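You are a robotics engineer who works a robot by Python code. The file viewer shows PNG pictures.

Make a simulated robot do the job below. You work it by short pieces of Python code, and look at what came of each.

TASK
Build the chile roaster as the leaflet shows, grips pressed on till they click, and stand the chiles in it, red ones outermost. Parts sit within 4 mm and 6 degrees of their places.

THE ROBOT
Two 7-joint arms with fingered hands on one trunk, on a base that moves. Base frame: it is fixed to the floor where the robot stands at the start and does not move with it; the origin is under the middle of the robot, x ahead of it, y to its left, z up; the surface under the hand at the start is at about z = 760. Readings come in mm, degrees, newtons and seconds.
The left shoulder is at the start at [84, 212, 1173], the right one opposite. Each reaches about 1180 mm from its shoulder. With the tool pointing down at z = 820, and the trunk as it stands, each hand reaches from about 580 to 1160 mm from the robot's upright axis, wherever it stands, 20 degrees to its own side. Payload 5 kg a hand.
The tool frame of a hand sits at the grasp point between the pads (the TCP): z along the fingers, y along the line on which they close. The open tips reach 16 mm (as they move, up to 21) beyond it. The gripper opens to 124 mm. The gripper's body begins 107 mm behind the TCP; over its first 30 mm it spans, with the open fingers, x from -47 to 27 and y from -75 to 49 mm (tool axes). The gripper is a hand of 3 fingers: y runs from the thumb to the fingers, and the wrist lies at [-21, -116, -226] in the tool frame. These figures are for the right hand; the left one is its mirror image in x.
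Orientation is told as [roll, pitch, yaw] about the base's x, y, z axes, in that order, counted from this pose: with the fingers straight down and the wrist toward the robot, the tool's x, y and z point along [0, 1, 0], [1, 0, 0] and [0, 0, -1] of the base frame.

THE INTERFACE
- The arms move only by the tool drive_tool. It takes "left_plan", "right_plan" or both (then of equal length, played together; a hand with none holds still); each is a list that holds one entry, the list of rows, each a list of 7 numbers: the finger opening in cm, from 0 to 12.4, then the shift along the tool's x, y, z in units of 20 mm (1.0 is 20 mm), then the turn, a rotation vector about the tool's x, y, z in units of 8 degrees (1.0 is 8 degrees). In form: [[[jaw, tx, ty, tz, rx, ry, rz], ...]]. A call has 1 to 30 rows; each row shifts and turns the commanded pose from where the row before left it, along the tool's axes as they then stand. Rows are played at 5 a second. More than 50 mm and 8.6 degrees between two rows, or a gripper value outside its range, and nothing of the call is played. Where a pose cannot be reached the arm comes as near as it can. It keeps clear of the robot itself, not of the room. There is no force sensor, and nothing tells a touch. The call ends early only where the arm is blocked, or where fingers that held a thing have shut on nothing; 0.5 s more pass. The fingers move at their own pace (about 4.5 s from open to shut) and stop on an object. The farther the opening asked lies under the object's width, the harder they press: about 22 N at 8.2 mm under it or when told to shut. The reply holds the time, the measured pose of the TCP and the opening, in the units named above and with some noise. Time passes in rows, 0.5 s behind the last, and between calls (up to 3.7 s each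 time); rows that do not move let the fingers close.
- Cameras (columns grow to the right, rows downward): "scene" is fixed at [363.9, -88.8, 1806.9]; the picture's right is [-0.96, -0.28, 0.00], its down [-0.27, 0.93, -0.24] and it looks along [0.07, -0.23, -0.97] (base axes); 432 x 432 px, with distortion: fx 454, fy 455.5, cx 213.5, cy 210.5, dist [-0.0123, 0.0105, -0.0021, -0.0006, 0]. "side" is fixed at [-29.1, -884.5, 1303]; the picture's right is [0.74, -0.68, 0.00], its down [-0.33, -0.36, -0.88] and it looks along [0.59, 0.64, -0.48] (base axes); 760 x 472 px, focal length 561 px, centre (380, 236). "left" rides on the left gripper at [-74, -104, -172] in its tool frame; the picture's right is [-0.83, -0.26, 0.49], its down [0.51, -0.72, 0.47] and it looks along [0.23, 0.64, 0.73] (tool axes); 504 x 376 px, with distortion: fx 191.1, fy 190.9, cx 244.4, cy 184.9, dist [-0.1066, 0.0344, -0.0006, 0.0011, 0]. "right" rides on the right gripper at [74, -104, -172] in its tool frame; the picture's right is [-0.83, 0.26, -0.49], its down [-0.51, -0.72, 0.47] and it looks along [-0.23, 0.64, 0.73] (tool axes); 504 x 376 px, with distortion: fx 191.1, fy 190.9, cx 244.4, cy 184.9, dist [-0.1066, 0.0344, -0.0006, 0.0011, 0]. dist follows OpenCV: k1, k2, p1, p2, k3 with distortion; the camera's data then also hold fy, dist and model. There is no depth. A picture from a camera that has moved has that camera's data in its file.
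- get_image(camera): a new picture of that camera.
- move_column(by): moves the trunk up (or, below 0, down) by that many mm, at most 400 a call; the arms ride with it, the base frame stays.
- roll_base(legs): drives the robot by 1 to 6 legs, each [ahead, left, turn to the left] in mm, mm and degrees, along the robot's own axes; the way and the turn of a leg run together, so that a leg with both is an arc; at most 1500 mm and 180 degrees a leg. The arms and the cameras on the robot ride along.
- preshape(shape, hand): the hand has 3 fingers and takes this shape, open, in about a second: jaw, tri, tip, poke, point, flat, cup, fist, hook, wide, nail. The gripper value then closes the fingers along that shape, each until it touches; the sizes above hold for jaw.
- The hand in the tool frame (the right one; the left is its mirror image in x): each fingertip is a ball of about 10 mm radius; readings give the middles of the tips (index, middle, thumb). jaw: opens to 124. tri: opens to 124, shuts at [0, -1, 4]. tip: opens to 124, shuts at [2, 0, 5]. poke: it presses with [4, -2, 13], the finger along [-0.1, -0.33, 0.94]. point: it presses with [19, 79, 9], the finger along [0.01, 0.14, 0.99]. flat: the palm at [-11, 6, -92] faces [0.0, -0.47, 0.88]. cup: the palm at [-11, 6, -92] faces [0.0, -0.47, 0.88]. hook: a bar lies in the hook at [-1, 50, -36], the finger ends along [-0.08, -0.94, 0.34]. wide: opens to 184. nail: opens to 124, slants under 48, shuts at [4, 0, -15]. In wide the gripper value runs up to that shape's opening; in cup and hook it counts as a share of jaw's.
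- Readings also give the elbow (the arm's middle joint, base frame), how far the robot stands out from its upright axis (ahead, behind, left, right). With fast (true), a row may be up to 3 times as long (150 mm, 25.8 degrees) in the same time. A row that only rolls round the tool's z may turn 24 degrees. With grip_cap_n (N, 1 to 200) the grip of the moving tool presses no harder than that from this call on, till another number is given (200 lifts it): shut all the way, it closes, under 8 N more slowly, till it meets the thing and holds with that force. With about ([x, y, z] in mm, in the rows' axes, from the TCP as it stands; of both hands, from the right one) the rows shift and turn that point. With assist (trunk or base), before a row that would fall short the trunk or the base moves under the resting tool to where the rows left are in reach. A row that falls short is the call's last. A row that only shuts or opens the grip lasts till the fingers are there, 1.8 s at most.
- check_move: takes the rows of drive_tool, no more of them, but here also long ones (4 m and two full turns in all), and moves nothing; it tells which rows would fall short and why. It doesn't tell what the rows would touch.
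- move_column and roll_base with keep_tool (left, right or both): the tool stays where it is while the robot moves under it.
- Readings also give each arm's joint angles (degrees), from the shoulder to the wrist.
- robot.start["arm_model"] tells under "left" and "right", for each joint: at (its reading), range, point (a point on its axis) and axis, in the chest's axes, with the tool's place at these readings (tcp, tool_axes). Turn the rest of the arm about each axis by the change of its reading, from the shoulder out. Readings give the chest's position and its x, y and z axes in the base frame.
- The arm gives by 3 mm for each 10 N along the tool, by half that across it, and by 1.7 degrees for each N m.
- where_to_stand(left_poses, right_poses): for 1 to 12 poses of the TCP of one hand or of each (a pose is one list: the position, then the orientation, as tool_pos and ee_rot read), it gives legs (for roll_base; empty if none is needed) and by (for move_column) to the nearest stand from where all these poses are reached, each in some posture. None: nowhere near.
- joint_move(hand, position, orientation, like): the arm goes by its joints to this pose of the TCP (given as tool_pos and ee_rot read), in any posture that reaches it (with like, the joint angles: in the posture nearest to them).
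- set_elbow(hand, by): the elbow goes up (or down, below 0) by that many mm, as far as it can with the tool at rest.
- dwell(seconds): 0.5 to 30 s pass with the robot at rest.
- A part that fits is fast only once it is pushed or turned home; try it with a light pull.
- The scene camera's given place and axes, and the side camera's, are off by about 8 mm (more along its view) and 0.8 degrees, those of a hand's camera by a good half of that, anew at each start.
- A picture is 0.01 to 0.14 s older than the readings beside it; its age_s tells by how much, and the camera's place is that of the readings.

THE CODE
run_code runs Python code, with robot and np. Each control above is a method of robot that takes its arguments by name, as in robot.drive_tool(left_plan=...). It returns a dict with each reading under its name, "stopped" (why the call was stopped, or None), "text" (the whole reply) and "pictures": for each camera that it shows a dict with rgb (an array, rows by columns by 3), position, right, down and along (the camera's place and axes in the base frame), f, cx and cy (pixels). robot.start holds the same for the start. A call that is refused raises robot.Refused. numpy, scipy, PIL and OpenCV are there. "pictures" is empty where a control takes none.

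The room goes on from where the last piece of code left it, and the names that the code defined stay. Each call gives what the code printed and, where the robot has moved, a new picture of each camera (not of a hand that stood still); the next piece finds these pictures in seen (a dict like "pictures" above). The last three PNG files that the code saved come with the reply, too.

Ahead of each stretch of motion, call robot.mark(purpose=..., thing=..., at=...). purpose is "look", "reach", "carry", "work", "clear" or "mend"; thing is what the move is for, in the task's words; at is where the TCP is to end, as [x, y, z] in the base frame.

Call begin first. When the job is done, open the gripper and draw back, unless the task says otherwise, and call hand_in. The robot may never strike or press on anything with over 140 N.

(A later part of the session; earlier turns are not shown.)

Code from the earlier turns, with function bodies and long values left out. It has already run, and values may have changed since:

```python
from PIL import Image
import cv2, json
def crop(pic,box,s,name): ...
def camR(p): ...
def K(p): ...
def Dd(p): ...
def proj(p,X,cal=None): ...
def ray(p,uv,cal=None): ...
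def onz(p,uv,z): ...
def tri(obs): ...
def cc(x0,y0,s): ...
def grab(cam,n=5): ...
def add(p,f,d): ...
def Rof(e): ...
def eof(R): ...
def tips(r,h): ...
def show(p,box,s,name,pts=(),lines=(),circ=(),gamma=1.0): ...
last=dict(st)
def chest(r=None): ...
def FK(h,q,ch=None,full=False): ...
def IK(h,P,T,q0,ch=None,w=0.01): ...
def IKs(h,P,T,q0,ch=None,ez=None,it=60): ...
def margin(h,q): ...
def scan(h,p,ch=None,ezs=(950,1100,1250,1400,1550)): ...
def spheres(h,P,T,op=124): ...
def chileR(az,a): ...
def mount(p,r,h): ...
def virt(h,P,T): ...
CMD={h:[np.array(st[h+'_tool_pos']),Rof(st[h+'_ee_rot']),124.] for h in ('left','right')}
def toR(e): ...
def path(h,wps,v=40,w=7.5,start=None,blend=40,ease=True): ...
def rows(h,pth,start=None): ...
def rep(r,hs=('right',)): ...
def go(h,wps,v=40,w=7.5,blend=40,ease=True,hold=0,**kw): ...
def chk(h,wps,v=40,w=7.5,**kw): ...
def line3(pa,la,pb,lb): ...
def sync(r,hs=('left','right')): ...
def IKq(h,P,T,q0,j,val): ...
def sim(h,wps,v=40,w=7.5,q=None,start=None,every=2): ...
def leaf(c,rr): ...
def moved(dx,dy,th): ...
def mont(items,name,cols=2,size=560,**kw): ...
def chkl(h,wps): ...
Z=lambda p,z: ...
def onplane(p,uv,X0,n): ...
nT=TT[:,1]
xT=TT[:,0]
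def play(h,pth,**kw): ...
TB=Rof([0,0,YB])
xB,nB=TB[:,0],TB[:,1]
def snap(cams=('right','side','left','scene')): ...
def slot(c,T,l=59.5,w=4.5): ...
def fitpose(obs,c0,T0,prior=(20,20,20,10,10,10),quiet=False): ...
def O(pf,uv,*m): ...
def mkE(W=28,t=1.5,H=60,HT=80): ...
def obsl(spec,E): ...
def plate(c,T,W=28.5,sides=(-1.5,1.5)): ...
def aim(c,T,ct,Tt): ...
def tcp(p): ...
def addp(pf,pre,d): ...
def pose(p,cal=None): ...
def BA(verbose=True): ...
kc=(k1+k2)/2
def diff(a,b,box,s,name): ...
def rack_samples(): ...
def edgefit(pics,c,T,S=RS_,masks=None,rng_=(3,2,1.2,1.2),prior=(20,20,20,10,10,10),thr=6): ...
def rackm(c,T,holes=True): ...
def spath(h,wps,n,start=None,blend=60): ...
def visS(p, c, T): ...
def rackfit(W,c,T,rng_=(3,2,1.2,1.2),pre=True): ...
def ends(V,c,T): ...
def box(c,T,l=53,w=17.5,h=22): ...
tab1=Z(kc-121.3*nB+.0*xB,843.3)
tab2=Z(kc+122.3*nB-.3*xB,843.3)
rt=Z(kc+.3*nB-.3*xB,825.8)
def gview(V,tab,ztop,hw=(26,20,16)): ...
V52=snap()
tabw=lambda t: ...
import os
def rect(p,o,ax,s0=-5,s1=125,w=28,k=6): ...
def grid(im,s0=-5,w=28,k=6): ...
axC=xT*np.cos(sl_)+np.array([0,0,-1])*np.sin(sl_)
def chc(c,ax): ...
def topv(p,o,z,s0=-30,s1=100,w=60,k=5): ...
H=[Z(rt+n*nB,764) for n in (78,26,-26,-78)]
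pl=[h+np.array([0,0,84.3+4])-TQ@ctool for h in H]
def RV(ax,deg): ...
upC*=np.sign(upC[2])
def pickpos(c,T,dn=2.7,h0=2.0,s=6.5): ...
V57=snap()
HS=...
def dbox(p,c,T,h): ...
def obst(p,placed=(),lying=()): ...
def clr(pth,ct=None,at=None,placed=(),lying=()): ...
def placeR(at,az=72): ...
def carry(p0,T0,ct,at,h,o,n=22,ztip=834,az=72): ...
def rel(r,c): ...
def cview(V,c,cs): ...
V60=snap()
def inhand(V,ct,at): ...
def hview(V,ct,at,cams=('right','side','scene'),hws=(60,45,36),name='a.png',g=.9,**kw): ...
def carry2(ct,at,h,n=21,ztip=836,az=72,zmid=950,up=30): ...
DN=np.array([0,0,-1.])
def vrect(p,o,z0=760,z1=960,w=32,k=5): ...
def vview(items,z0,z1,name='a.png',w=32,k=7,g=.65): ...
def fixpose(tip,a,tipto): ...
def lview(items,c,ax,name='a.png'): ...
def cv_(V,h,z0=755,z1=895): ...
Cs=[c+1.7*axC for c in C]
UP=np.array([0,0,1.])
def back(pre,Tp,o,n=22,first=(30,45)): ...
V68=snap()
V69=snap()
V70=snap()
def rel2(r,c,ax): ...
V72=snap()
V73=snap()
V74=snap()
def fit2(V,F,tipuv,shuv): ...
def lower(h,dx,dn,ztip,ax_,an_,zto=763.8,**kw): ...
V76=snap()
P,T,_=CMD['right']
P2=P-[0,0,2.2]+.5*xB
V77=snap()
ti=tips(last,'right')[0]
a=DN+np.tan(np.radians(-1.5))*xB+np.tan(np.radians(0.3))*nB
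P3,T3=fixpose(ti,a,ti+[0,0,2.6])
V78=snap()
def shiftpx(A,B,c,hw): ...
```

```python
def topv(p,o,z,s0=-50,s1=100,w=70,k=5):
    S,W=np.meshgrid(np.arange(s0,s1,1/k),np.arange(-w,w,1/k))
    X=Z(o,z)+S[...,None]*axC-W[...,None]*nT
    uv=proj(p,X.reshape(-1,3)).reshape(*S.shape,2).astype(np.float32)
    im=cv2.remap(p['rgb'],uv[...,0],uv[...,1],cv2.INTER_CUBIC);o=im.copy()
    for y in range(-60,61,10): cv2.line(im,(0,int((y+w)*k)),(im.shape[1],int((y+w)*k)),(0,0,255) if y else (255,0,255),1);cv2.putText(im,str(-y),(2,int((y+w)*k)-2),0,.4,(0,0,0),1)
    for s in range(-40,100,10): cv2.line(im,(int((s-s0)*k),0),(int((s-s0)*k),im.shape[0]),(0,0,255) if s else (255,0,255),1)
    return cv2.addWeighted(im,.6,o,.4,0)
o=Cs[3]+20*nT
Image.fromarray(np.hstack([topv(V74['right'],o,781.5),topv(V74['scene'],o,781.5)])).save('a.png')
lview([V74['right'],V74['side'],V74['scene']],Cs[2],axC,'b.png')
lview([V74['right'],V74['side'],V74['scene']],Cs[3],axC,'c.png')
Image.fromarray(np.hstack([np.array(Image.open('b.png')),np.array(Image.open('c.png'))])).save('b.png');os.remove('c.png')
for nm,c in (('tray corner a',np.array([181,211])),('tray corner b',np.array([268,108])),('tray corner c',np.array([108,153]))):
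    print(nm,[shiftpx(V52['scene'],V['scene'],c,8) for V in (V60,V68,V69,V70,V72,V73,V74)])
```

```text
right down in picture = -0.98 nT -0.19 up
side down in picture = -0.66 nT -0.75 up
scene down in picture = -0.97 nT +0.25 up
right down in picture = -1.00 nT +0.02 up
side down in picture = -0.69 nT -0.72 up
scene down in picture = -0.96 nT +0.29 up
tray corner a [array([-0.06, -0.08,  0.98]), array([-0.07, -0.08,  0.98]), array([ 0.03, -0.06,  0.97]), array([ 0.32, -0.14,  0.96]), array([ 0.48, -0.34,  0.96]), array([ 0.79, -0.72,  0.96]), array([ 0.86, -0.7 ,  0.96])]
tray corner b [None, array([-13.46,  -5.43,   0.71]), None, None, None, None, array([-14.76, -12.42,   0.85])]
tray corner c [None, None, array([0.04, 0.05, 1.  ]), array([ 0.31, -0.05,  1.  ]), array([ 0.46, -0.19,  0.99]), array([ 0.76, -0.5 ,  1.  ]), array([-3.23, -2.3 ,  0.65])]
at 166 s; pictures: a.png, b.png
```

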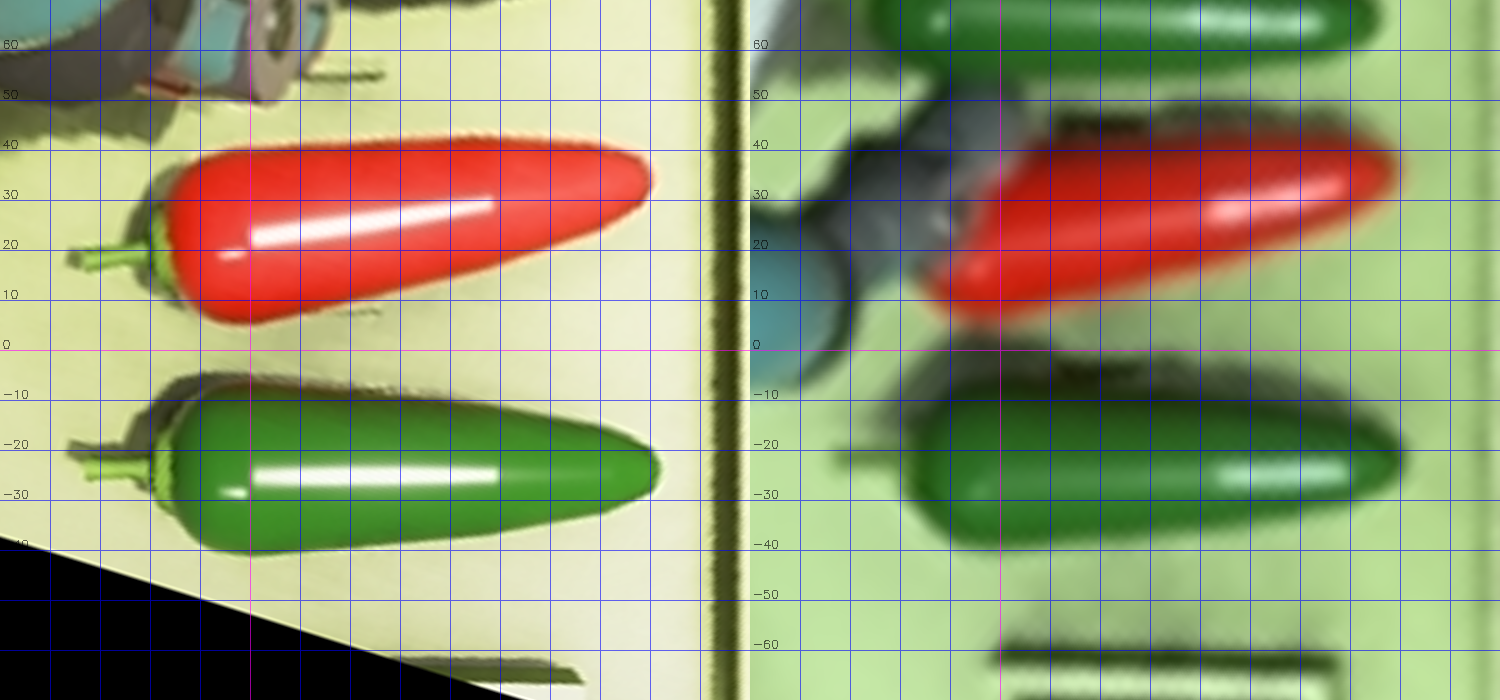

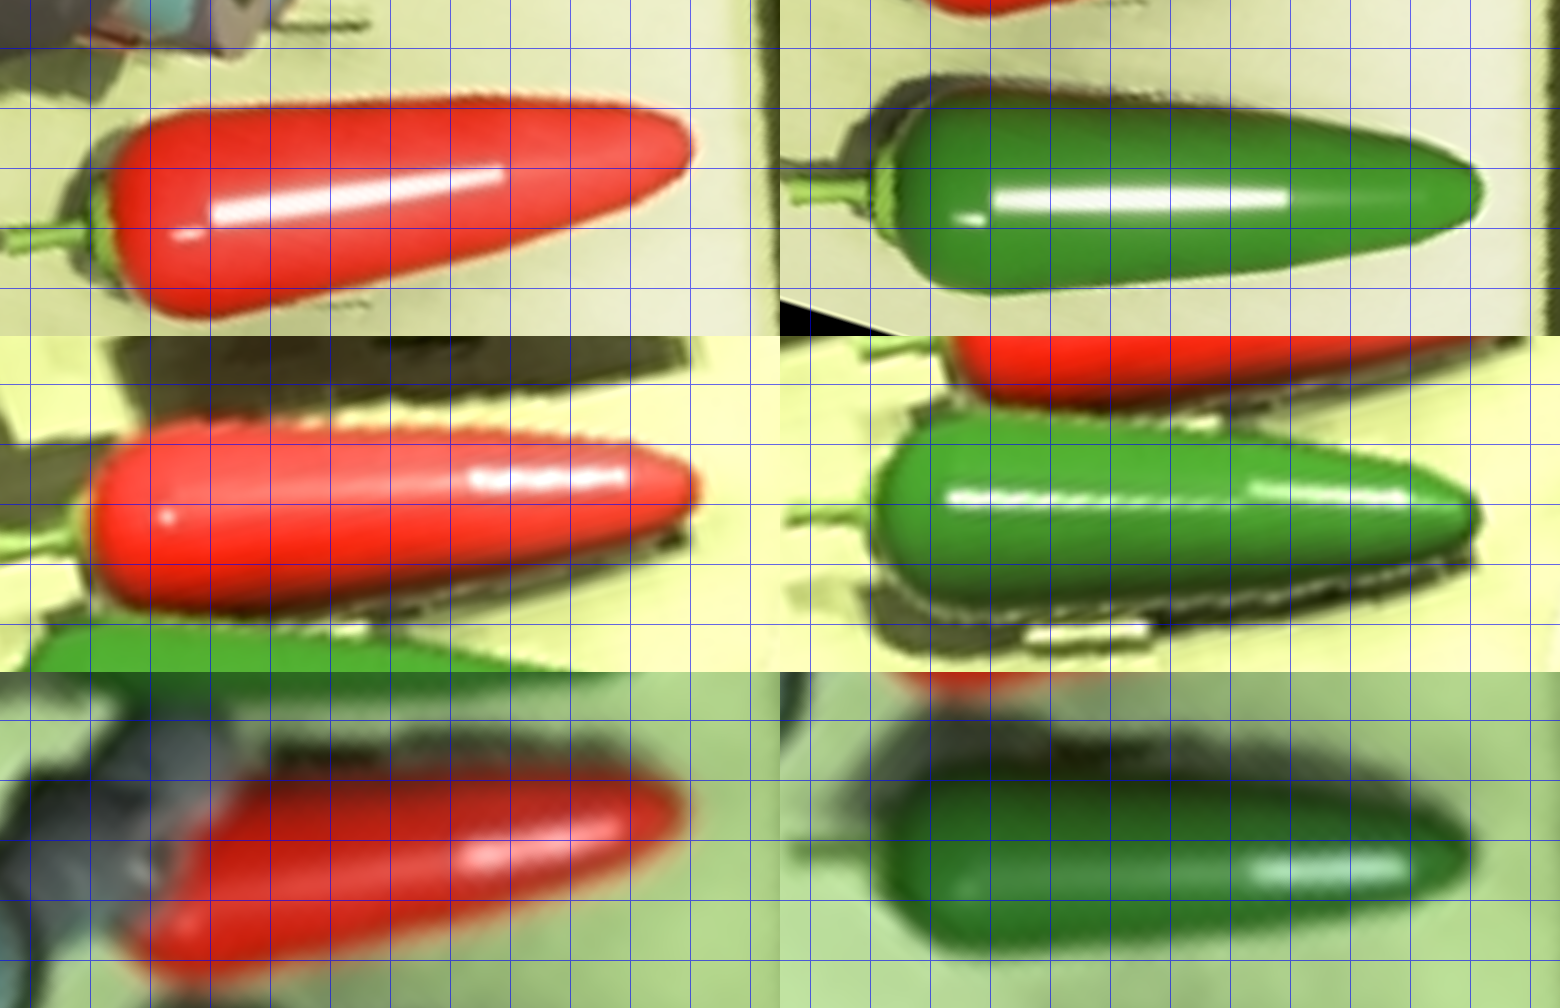

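```python
V=V78;p=np.array(V['r']['right_tool_pos']);T=Rof(V['r']['right_ee_rot'])
L=box(Z(tab1+52*nB,849),TB,54,18)+box(Z(tab1+104*nB,849),TB,54,18)+box(Z(tab1,849),TB,54,18)
print(pose(V['right'])[0])
c=Z(H[1]-70*nB,860)
it=[(V['right'],c,110,.6),(V['left'],c,75,.6),(V['scene'],c,50,.7)]
mont(it,'a.png',3,640,lines=L);mont(it,'c.png',3,640,circ=[(p+T@np.array(c),r) for c,r in HS[:12]])
Image.fromarray(np.vstack([np.array(Image.open('a.png')),np.array(Image.open('c.png'))])).save('a.png');os.remove('c.png')
```

```text
[ 626.59 -210.8   841.42]
at 166 s; pictures: a.png
```

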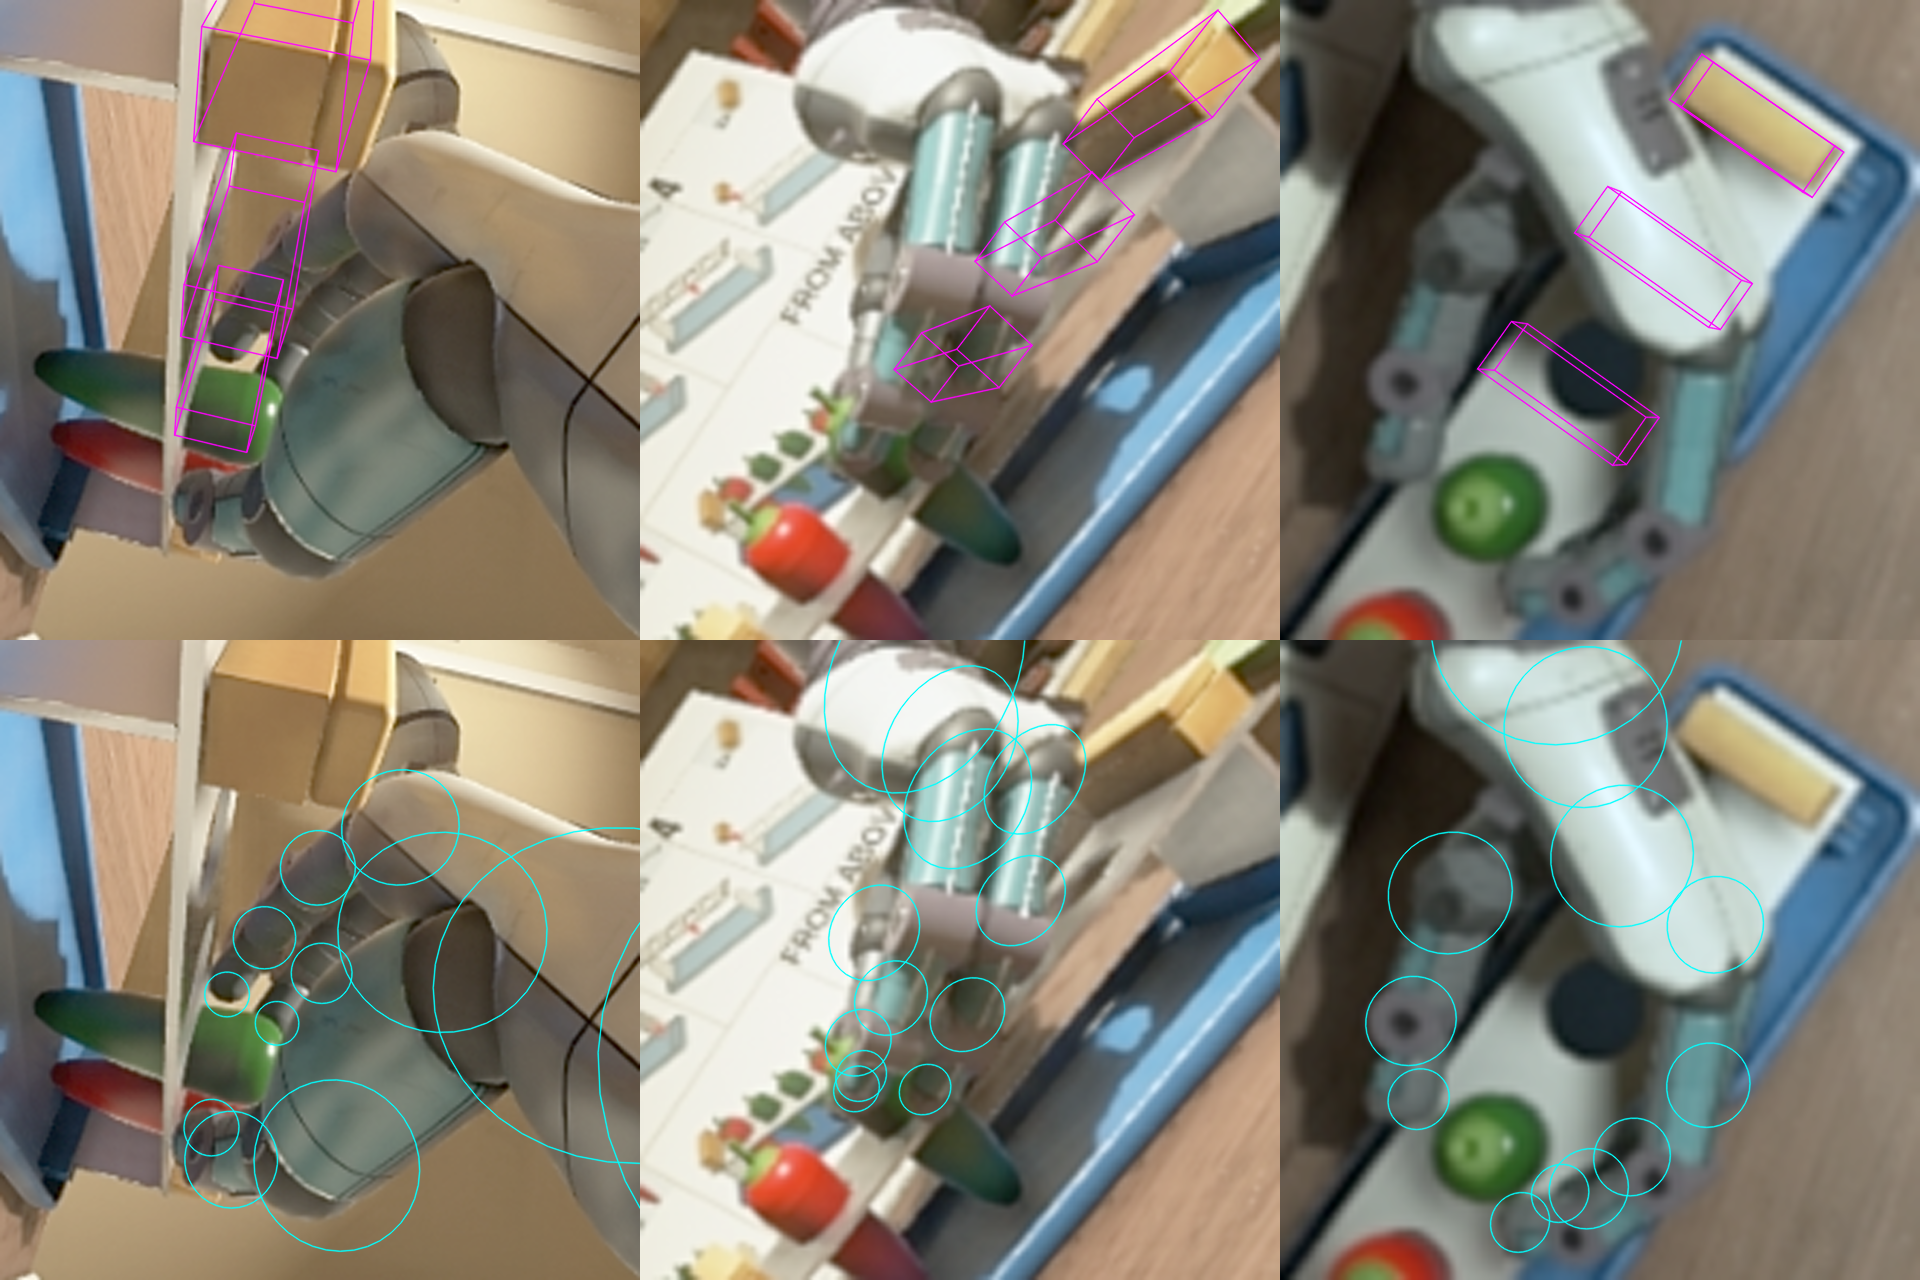

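```python
c4=Cs[3]-2.9*nT-0.7*axC;c3=Cs[2]-7.7*nT-1.5*axC;ax3=RV(UP,-8)@axC
TP4=RV(-axC,5)@chileR(-24.3,108.5);pk4=pickpos(c4,TP4,dn=-2.0,h0=2.0,s=3.0)
tp=pk4+np.array([[8.5,26,4.7],[-15.5,26,4.7],[0,-27,3.5]])@TP4.T
print(np.c_[(tp-c4)@axC,(tp-c4)@nT,(tp-c4)@upC,tp[:,2]])
pre4=pk4+[0,0,31]
pth=back(pre4,TP4,33,n=23,first=(16,48))
pth=[(p,t,48 if i<8 else 32.5) for i,(p,t,o) in enumerate(pth)]
clr(pth,placed=H[:2],lying=[c3,c4])
tx=robot.check_move(right_plan=rows('right',pth))['text'];print(tx)
```

```text
[[ 11.36  23.72   6.33 785.88]
 [-10.68  24.55  -3.12 778.3 ]
 [  3.08 -28.88  -0.54 779.72]]
 0 [592.  -5. 849.] hand 1 chile#2
 1 [590. -10. 864.] hand 4 chile#2  step 16 1.4
 2 [588. -21. 884.] hand 18 chile#0  step 24 3.3
 3 [584. -43. 892.] hand 33 chile#1  step 24 6.0
 4 [580. -67. 893.] hand 48 chile#1  step 24 6.4
 5 [577. -92. 894.] hand 39 grip#5  step 25 6.8
 6 [ 573. -117.  895.] hand 30 grip#2  step 25 6.8
 7 [ 569. -143.  895.] hand 28 grip#2  step 25 6.8
 8 [ 566. -166.  896.] hand 35 grip#2  step 24 6.4
 9 [ 562. -192.  897.] hand 45 grip#0  step 25 6.8
10 [ 558. -217.  898.] hand 58 grip#0  step 25 6.8
11 [ 555. -240.  899.] hand 72 grip#1  step 24 6.4
12 [ 551. -267.  898.] hand 90 grip#1  step 27 6.6
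13 [ 547. -299.  892.] hand 106 table#2  step 32 5.9
14 [ 543. -330.  885.] hand 99 table#2  step 32 5.4
15 [ 539. -363.  877.] hand 87 chile#5  step 34 5.7
16 [ 536. -395.  869.] hand 66 chile#2  step 34 5.7
17 [ 532. -428.  861.] hand 48 chile#2  step 34 5.7
18 [ 528. -459.  854.] hand 43 chile#2  step 32 5.4
19 [ 524. -492.  846.] hand 33 chile#2  step 34 5.7
20 [ 520. -510.  834.] hand 26 chile#1  step 22 3.4
21 [ 516. -512.  822.] hand 16 chile#1  step 12 0.8
22 [ 515. -511.  816.] hand 11 chile#1  step 6 0.0
every row is in reach
right fingertips at the last pose, as now bent (base frame): [[520.0, -476.0, 817.0], [540.0, -489.0, 809.0], [502.0, -540.0, 810.0]]
at 166 s; pictures: scene, side
```

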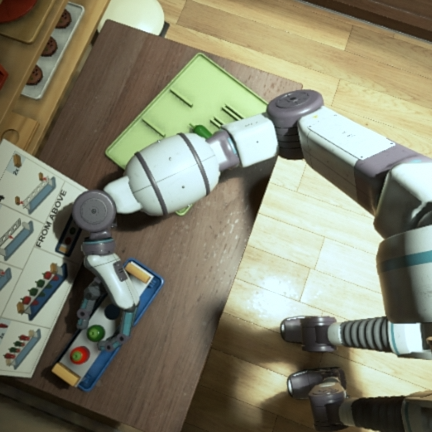

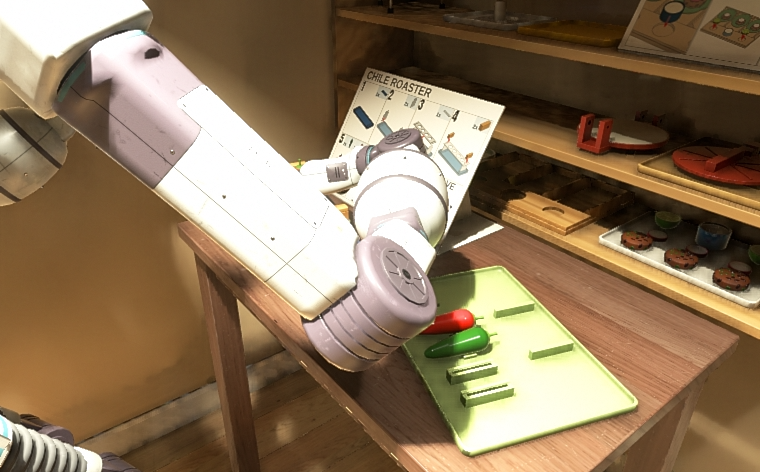

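```python
robot.mark(purpose='reach',thing='second green chile',at=[float(x) for x in pk4])
r=play('right',pth)
V79=snap();rel2(r,c4,axC)
it=[(V79['right'],c4+20*xT,60,.9),(V79['side'],c4+20*xT,45,.9),(V79['scene'],c4+20*xT,36)]
mont(it,'a.png',3,600,circ=chc(c3,ax3)+chc(c4,axC),pts=list(tips(r,'right')))
vview([(V79[c],h) for h in H[:2] for c in ('left','side')]+[(V79['right'],H[1])],750,900,name='b.png',k=6,w=26)
lview([V79['right'],V79['side'],V79['scene']],c4,axC,'c.png')
```

```text
t 171.5 stopped: None chest [-3.7, -57.8, 1293.1]
right [515.2, -511.1, 815.9] [18.5, -5.1, 66.1] open 32.4 q [-37.9, 69.0, 38.8, 94.2, 127.3, -64.6, -70.8] elb [140.2, -715.8, 1187.3] tips [[9.2, 26.4, 4.9], [-16.3, 25.8, 4.7], [0.0, -26.6, 2.7]] | err [ 0.57 -0.02 -0.48]
[[  8.99  24.33  36.89 816.53]
 [-14.5   24.61  26.97 808.6 ]
 [ -0.3  -28.32  30.55 810.99]]
left right of picture = 0.13 xB -0.99 nB
side right of picture = -0.96 xB -0.28 nB
left right of picture = 0.27 xB -0.96 nB
side right of picture = -0.96 xB -0.29 nB
right right of picture = -1.00 xB +0.09 nB
right down in picture = -0.87 nT -0.49 up
side down in picture = -0.69 nT -0.72 up
scene down in picture = -0.96 nT +0.29 up
at 172 s; pictures: scene, right, side, a.png, b.png, c.png
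```

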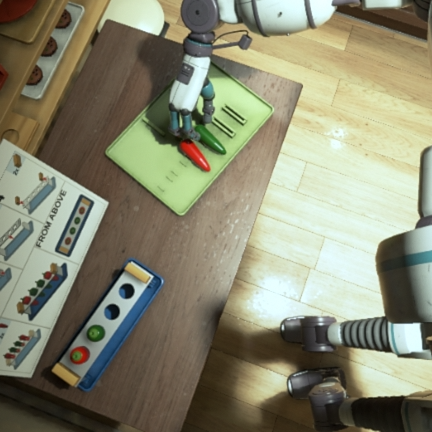

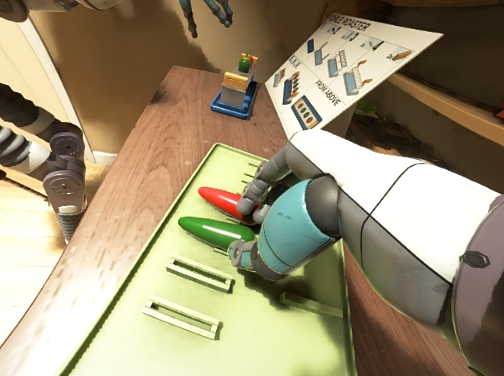

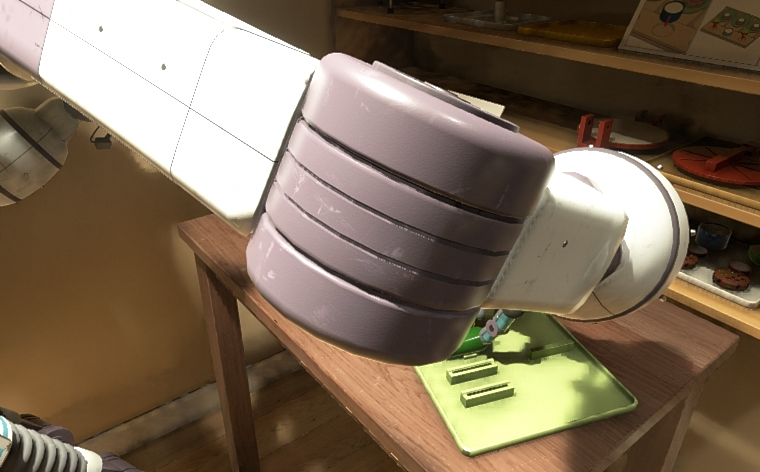

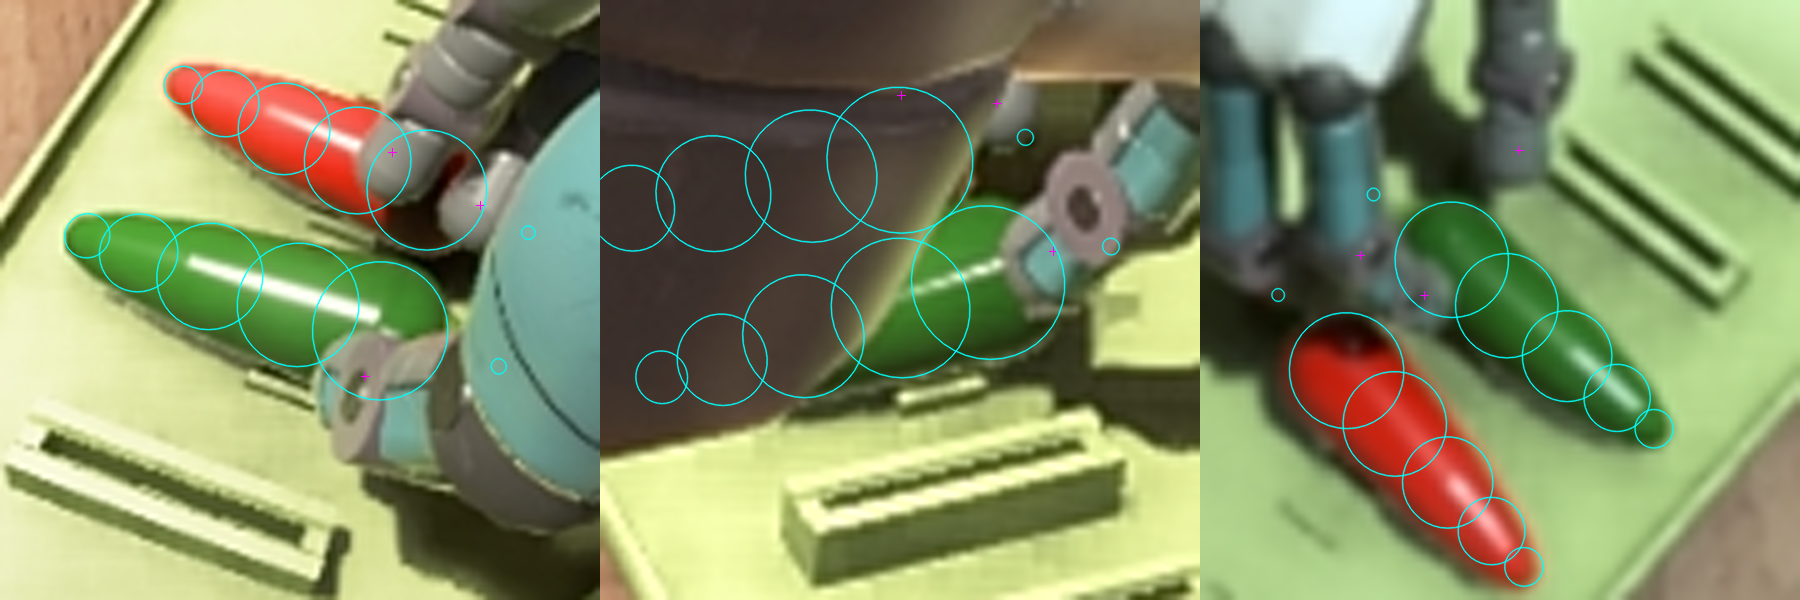

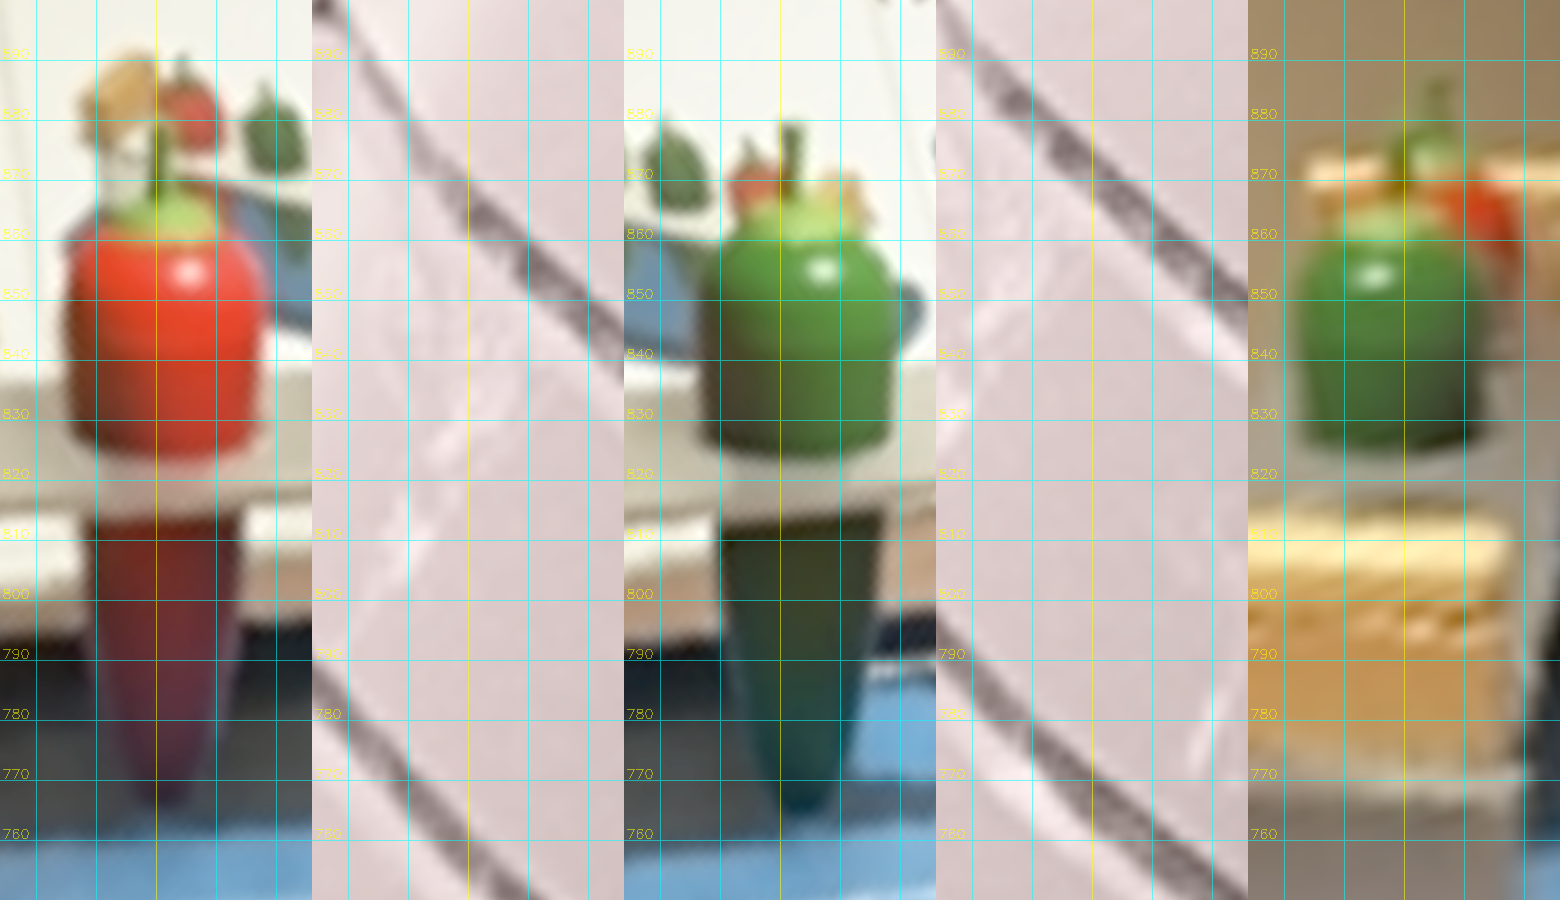

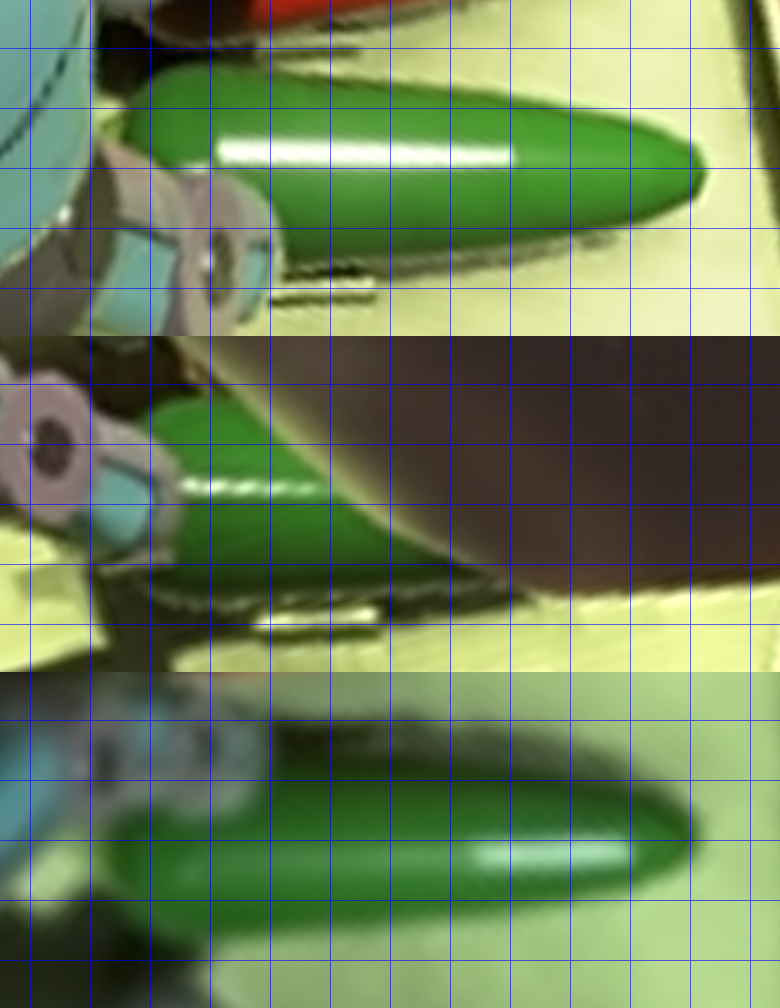

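```python
pk4c=pk4+0.6*xT-0.3*nT
r=play('right',[(pk4c+[0,0,dz],TP4,32.5) for dz in (24,15,8,3,0)])
V80=snap();rel2(r,c4,axC)
lview([V80['right'],V80['side'],V80['scene']],c4,axC)
Image.fromarray(np.hstack([show(V['right'],(165,180,285,280),6,None) for V in (V73,V80)])).save('b.png')
```

```text
t 173.0 stopped: None chest [-4.2, -57.8, 1293.1]
right [515.3, -510.4, 786.9] [18.5, -5.2, 66.1] open 33.0 q [-34.4, 69.8, 32.3, 91.8, 128.5, -62.6, -73.9] elb [149.1, -715.5, 1180.7] tips [[8.7, 24.9, 5.7], [-15.5, 26.1, 3.7], [0.0, -26.6, 2.7]] | err [1.34 0.71 1.52]
[[ 11.47  23.6    6.99 786.52]
 [-11.54  25.48  -0.61 780.87]
 [  2.33 -27.63   1.62 781.94]]
right down in picture = -0.83 nT -0.55 up
side down in picture = -0.69 nT -0.72 up
scene down in picture = -0.96 nT +0.29 up
at 173 s; pictures: scene, right, side, a.png, b.png
```

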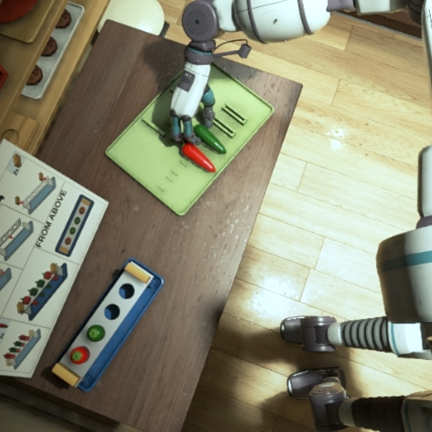

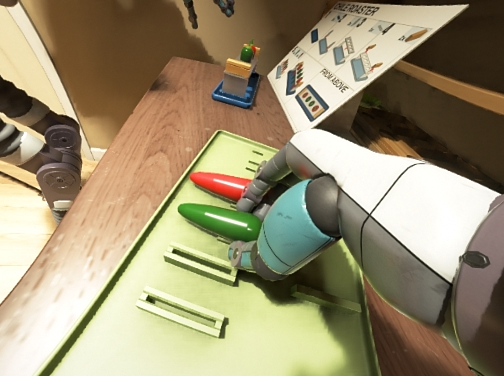

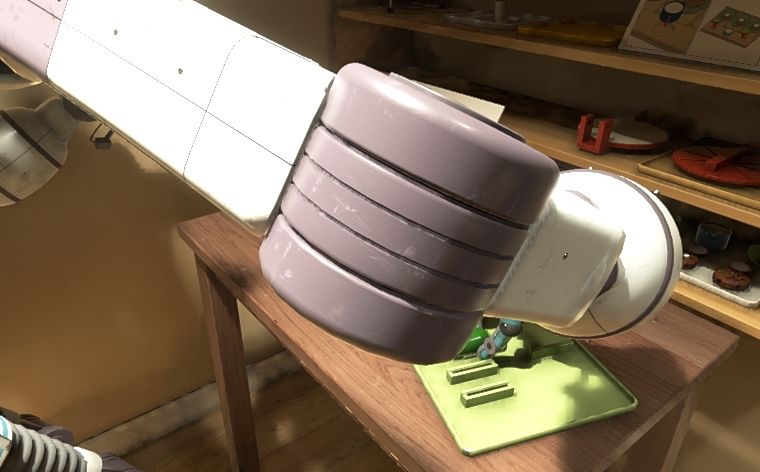

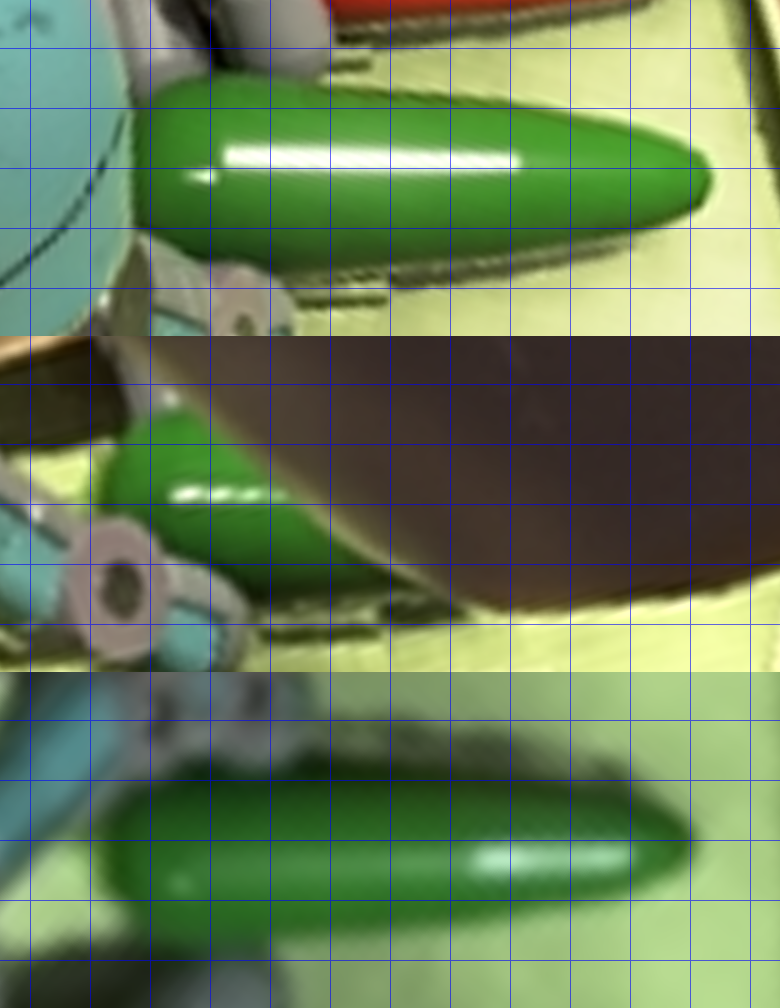

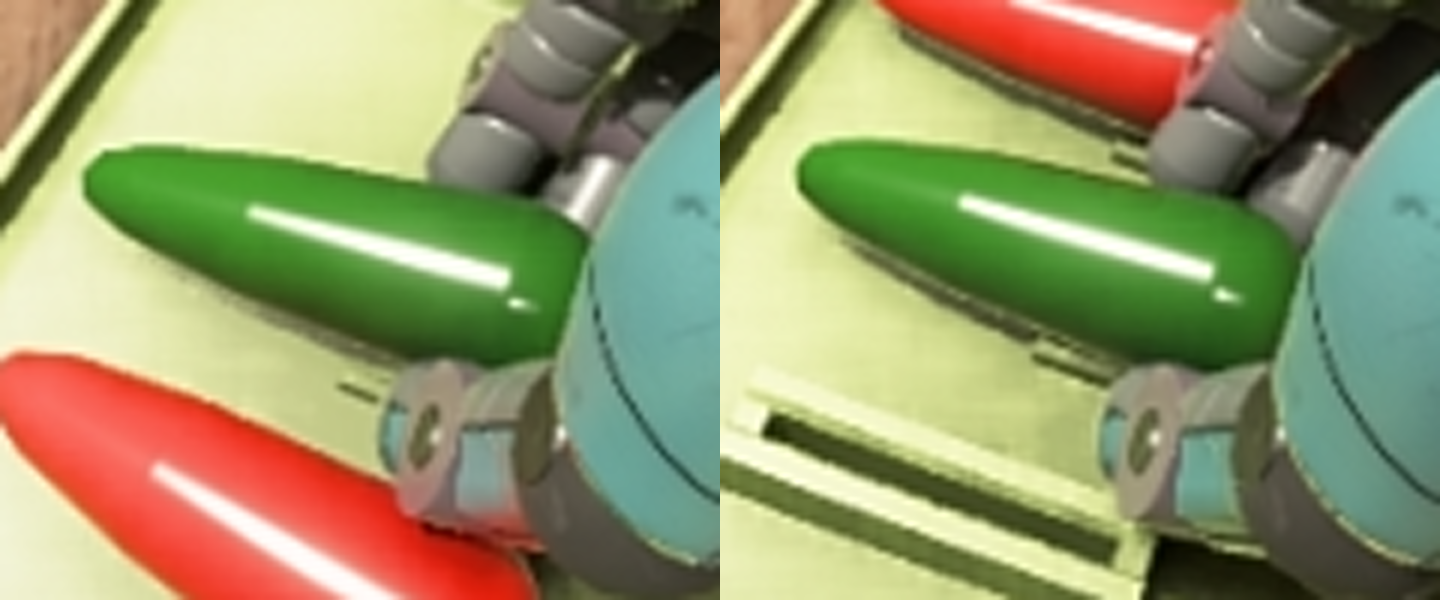

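```python
r=play('right',[(pk4c,TP4,0)],grip_cap_n=8);rel2(r,c4,axC)
p=np.array(r['right_tool_pos']);T=Rof(r['right_ee_rot']);ct4=T.T@(c4-1.7*nT+[0,0,1]-p);at4=T.T@(axC-.02*UP-.02*nT);print(ct4,at4)
V81=snap()
robot.mark(purpose='carry',thing='second green chile to the near inner hole',at=[float(x) for x in pl[2]])
r=play('right',[(pk4c+[0,0,dz],TP4,0) for dz in (7,17,31,42)])
V82=snap();F=hview(V82,ct4,at4)
Image.fromarray(np.hstack([show(V['right'],(165,180,285,280),5,None) for V in (V81,V82,V74)])).save('b.png')
```

```text
t 174.1 stopped: None chest [-3.9, -57.8, 1293.1]
right [515.3, -511.7, 785.7] [18.5, -5.0, 66.1] open 29.7 q [-34.4, 69.8, 32.3, 91.9, 128.4, -62.5, -73.8] elb [153.5, -712.0, 1180.1] tips [[8.7, 24.2, 4.9], [-14.8, 22.3, 4.3], [-0.1, -26.3, 2.3]] | err [ 1.34 -0.59  0.32]
[[ 10.73  21.65   6.33 785.93]
 [-11.09  20.52  -2.55 778.9 ]
 [  1.64 -28.56   0.83 781.2 ]]
[-2.53  0.47  3.62] [ 0.91 -0.02  0.41]
t 175.4 stopped: None chest [-4.0, -57.8, 1293.4]
right [516.0, -510.8, 828.0] [18.5, -5.0, 66.1] open 29.1 q [-38.1, 68.2, 40.7, 94.9, 126.2, -65.8, -69.5] elb [135.7, -718.0, 1187.0] tips [[8.5, 23.6, 5.2], [-14.8, 22.3, 4.3], [-0.1, -26.5, 2.6]] | err [2.04 0.31 0.62]
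at 175 s; pictures: scene, right, side, a.png, b.png
```

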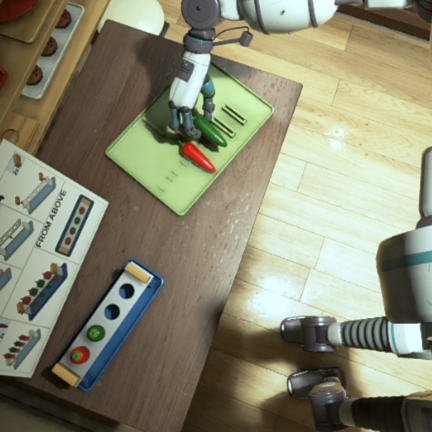

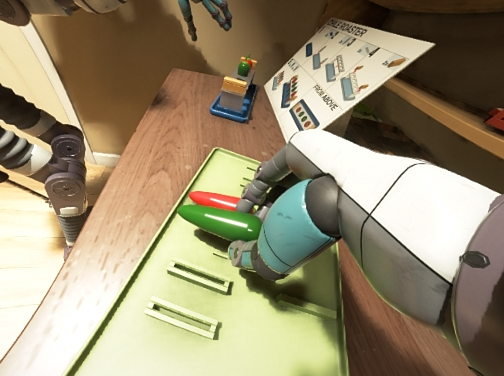

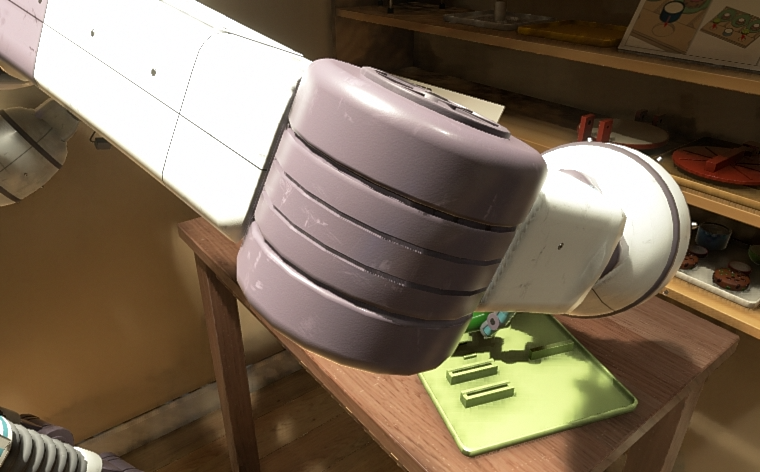

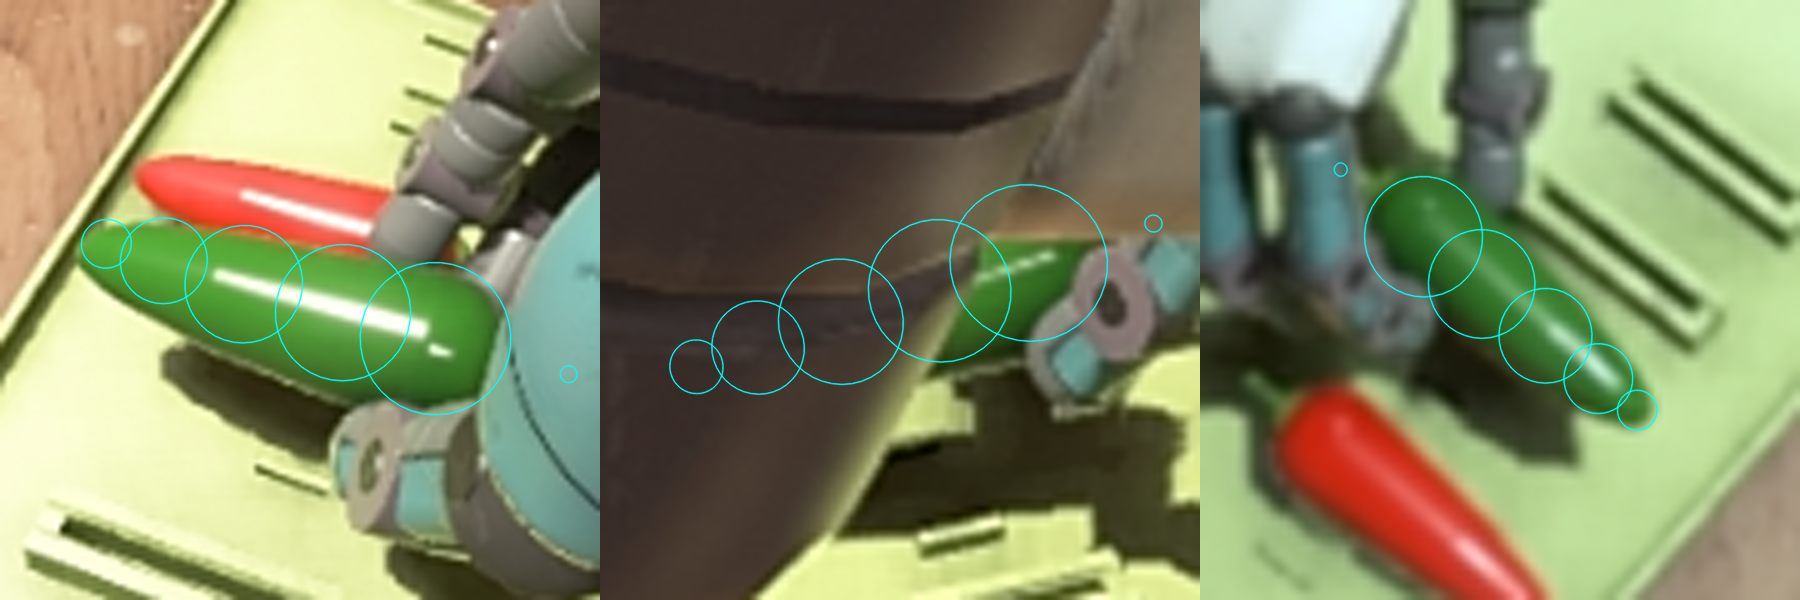

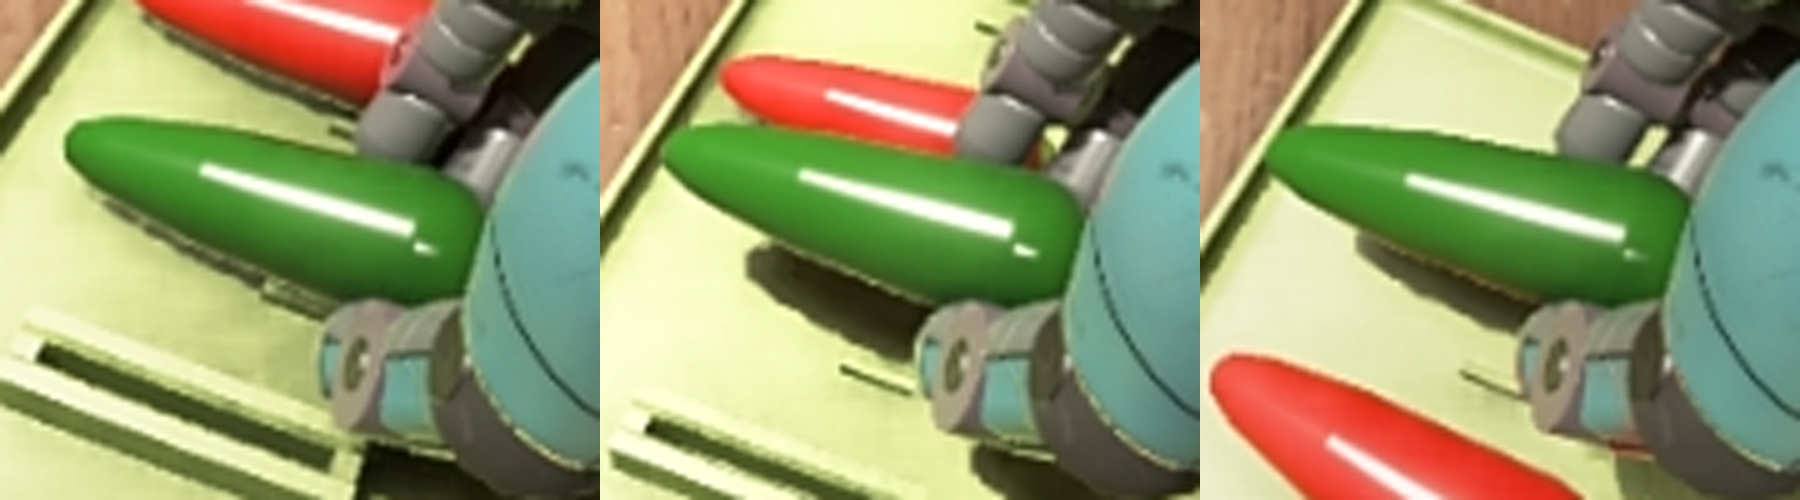

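```python
ct4=np.array([-3.2,.8,3.4]);at4=np.array([.903,-.04,.428]);at4/=np.linalg.norm(at4)
pth=carry2(ct4,at4,H[2],n=21,ztip=833.5,zmid=944,up=30)
clr(pth,ct4,at4,placed=H[:2],lying=[Cs[2]])
tx=robot.check_move(right_plan=rows('right',pth+[(pth[-1][0]-[0,0,70],pth[-1][1],0)]))['text'];print(tx)
tx2=robot.check_move(right_plan=rows('right',pth))['text'];print(tx2)
m=min(v-rr for p,t,o in pth[2:-2] for c,rr in chc(p+t@ct4,t@at4) for v in obst(c,H[:2],[Cs[2]]).values());print(m)
if tx.startswith('every') and tx2.startswith('every') and m>15:
    r=play('right',pth)
    V83=snap();cv_(V83,H[2],815,955)
```

```text
0 [ 515. -507.  829.] hand 23 chile#1  chile 34 chile
 1 [ 516. -494.  833.] hand 23 chile#1  chile 29 chile  step 13 3.6
 2 [ 519. -475.  840.] hand 31 chile#1  chile 27 chile  step 21 5.6
 3 [ 522. -450.  848.] hand 38 chile#2  chile 31 chile  step 27 7.2
 4 [ 526. -427.  856.] hand 42 chile#2  chile 40 chile  step 25 6.8
 5 [ 529. -402.  865.] hand 55 chile#2  chile 53 chile  step 27 7.2
 6 [ 532. -378.  873.] hand 71 chile#5  chile 61 table  step 25 6.8
 7 [ 536. -353.  882.] hand 89 chile#5  chile 64 table  step 27 7.2
 8 [ 539. -330.  890.] hand 103 table#2  chile 67 table  step 25 6.8
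 9 [ 542. -305.  898.] hand 112 table#2  chile 71 table  step 27 7.2
10 [ 546. -281.  906.] hand 111 grip#1  chile 75 table  step 25 6.8
11 [ 549. -256.  915.] hand 100 grip#1  chile 80 table  step 27 7.2
12 [ 552. -233.  923.] hand 90 grip#0  chile 76 grip  step 25 6.8
13 [ 556. -208.  932.] hand 82 grip#0  chile 54 grip  step 27 7.2
14 [ 559. -184.  940.] hand 80 grip#0  chile 34 grip  step 25 6.7
15 [ 563. -154.  944.] hand 80 grip#0  chile 15 grip  step 31 6.5
16 [ 567. -120.  945.] hand 82 grip#0  chile 20 grip  step 34 5.4
17 [571. -85. 945.] hand 92 grip#3  chile 39 rack  step 36 5.6
18 [574. -65. 936.] hand 74 chile#0  chile 29 rack  step 23 2.8
19 [576. -57. 922.] hand 61 chile#0  chile 15 rack  step 16 0.5
20 [577. -55. 916.] hand 57 chile#0  chile 10 rack  step 6 0.0
every row is in reach
right fingertips at the last pose, as now bent (base frame): [[555.0, -47.0, 838.0], [559.0, -37.0, 860.0], [603.0, -61.0, 845.0]]
every row is in reach
right fingertips at the last pose, as now bent (base frame): [[555.0, -47.0, 908.0], [559.0, -38.0, 930.0], [603.0, -62.0, 915.0]]
14.729805971610848
at 175 s; pictures: scene, side
```

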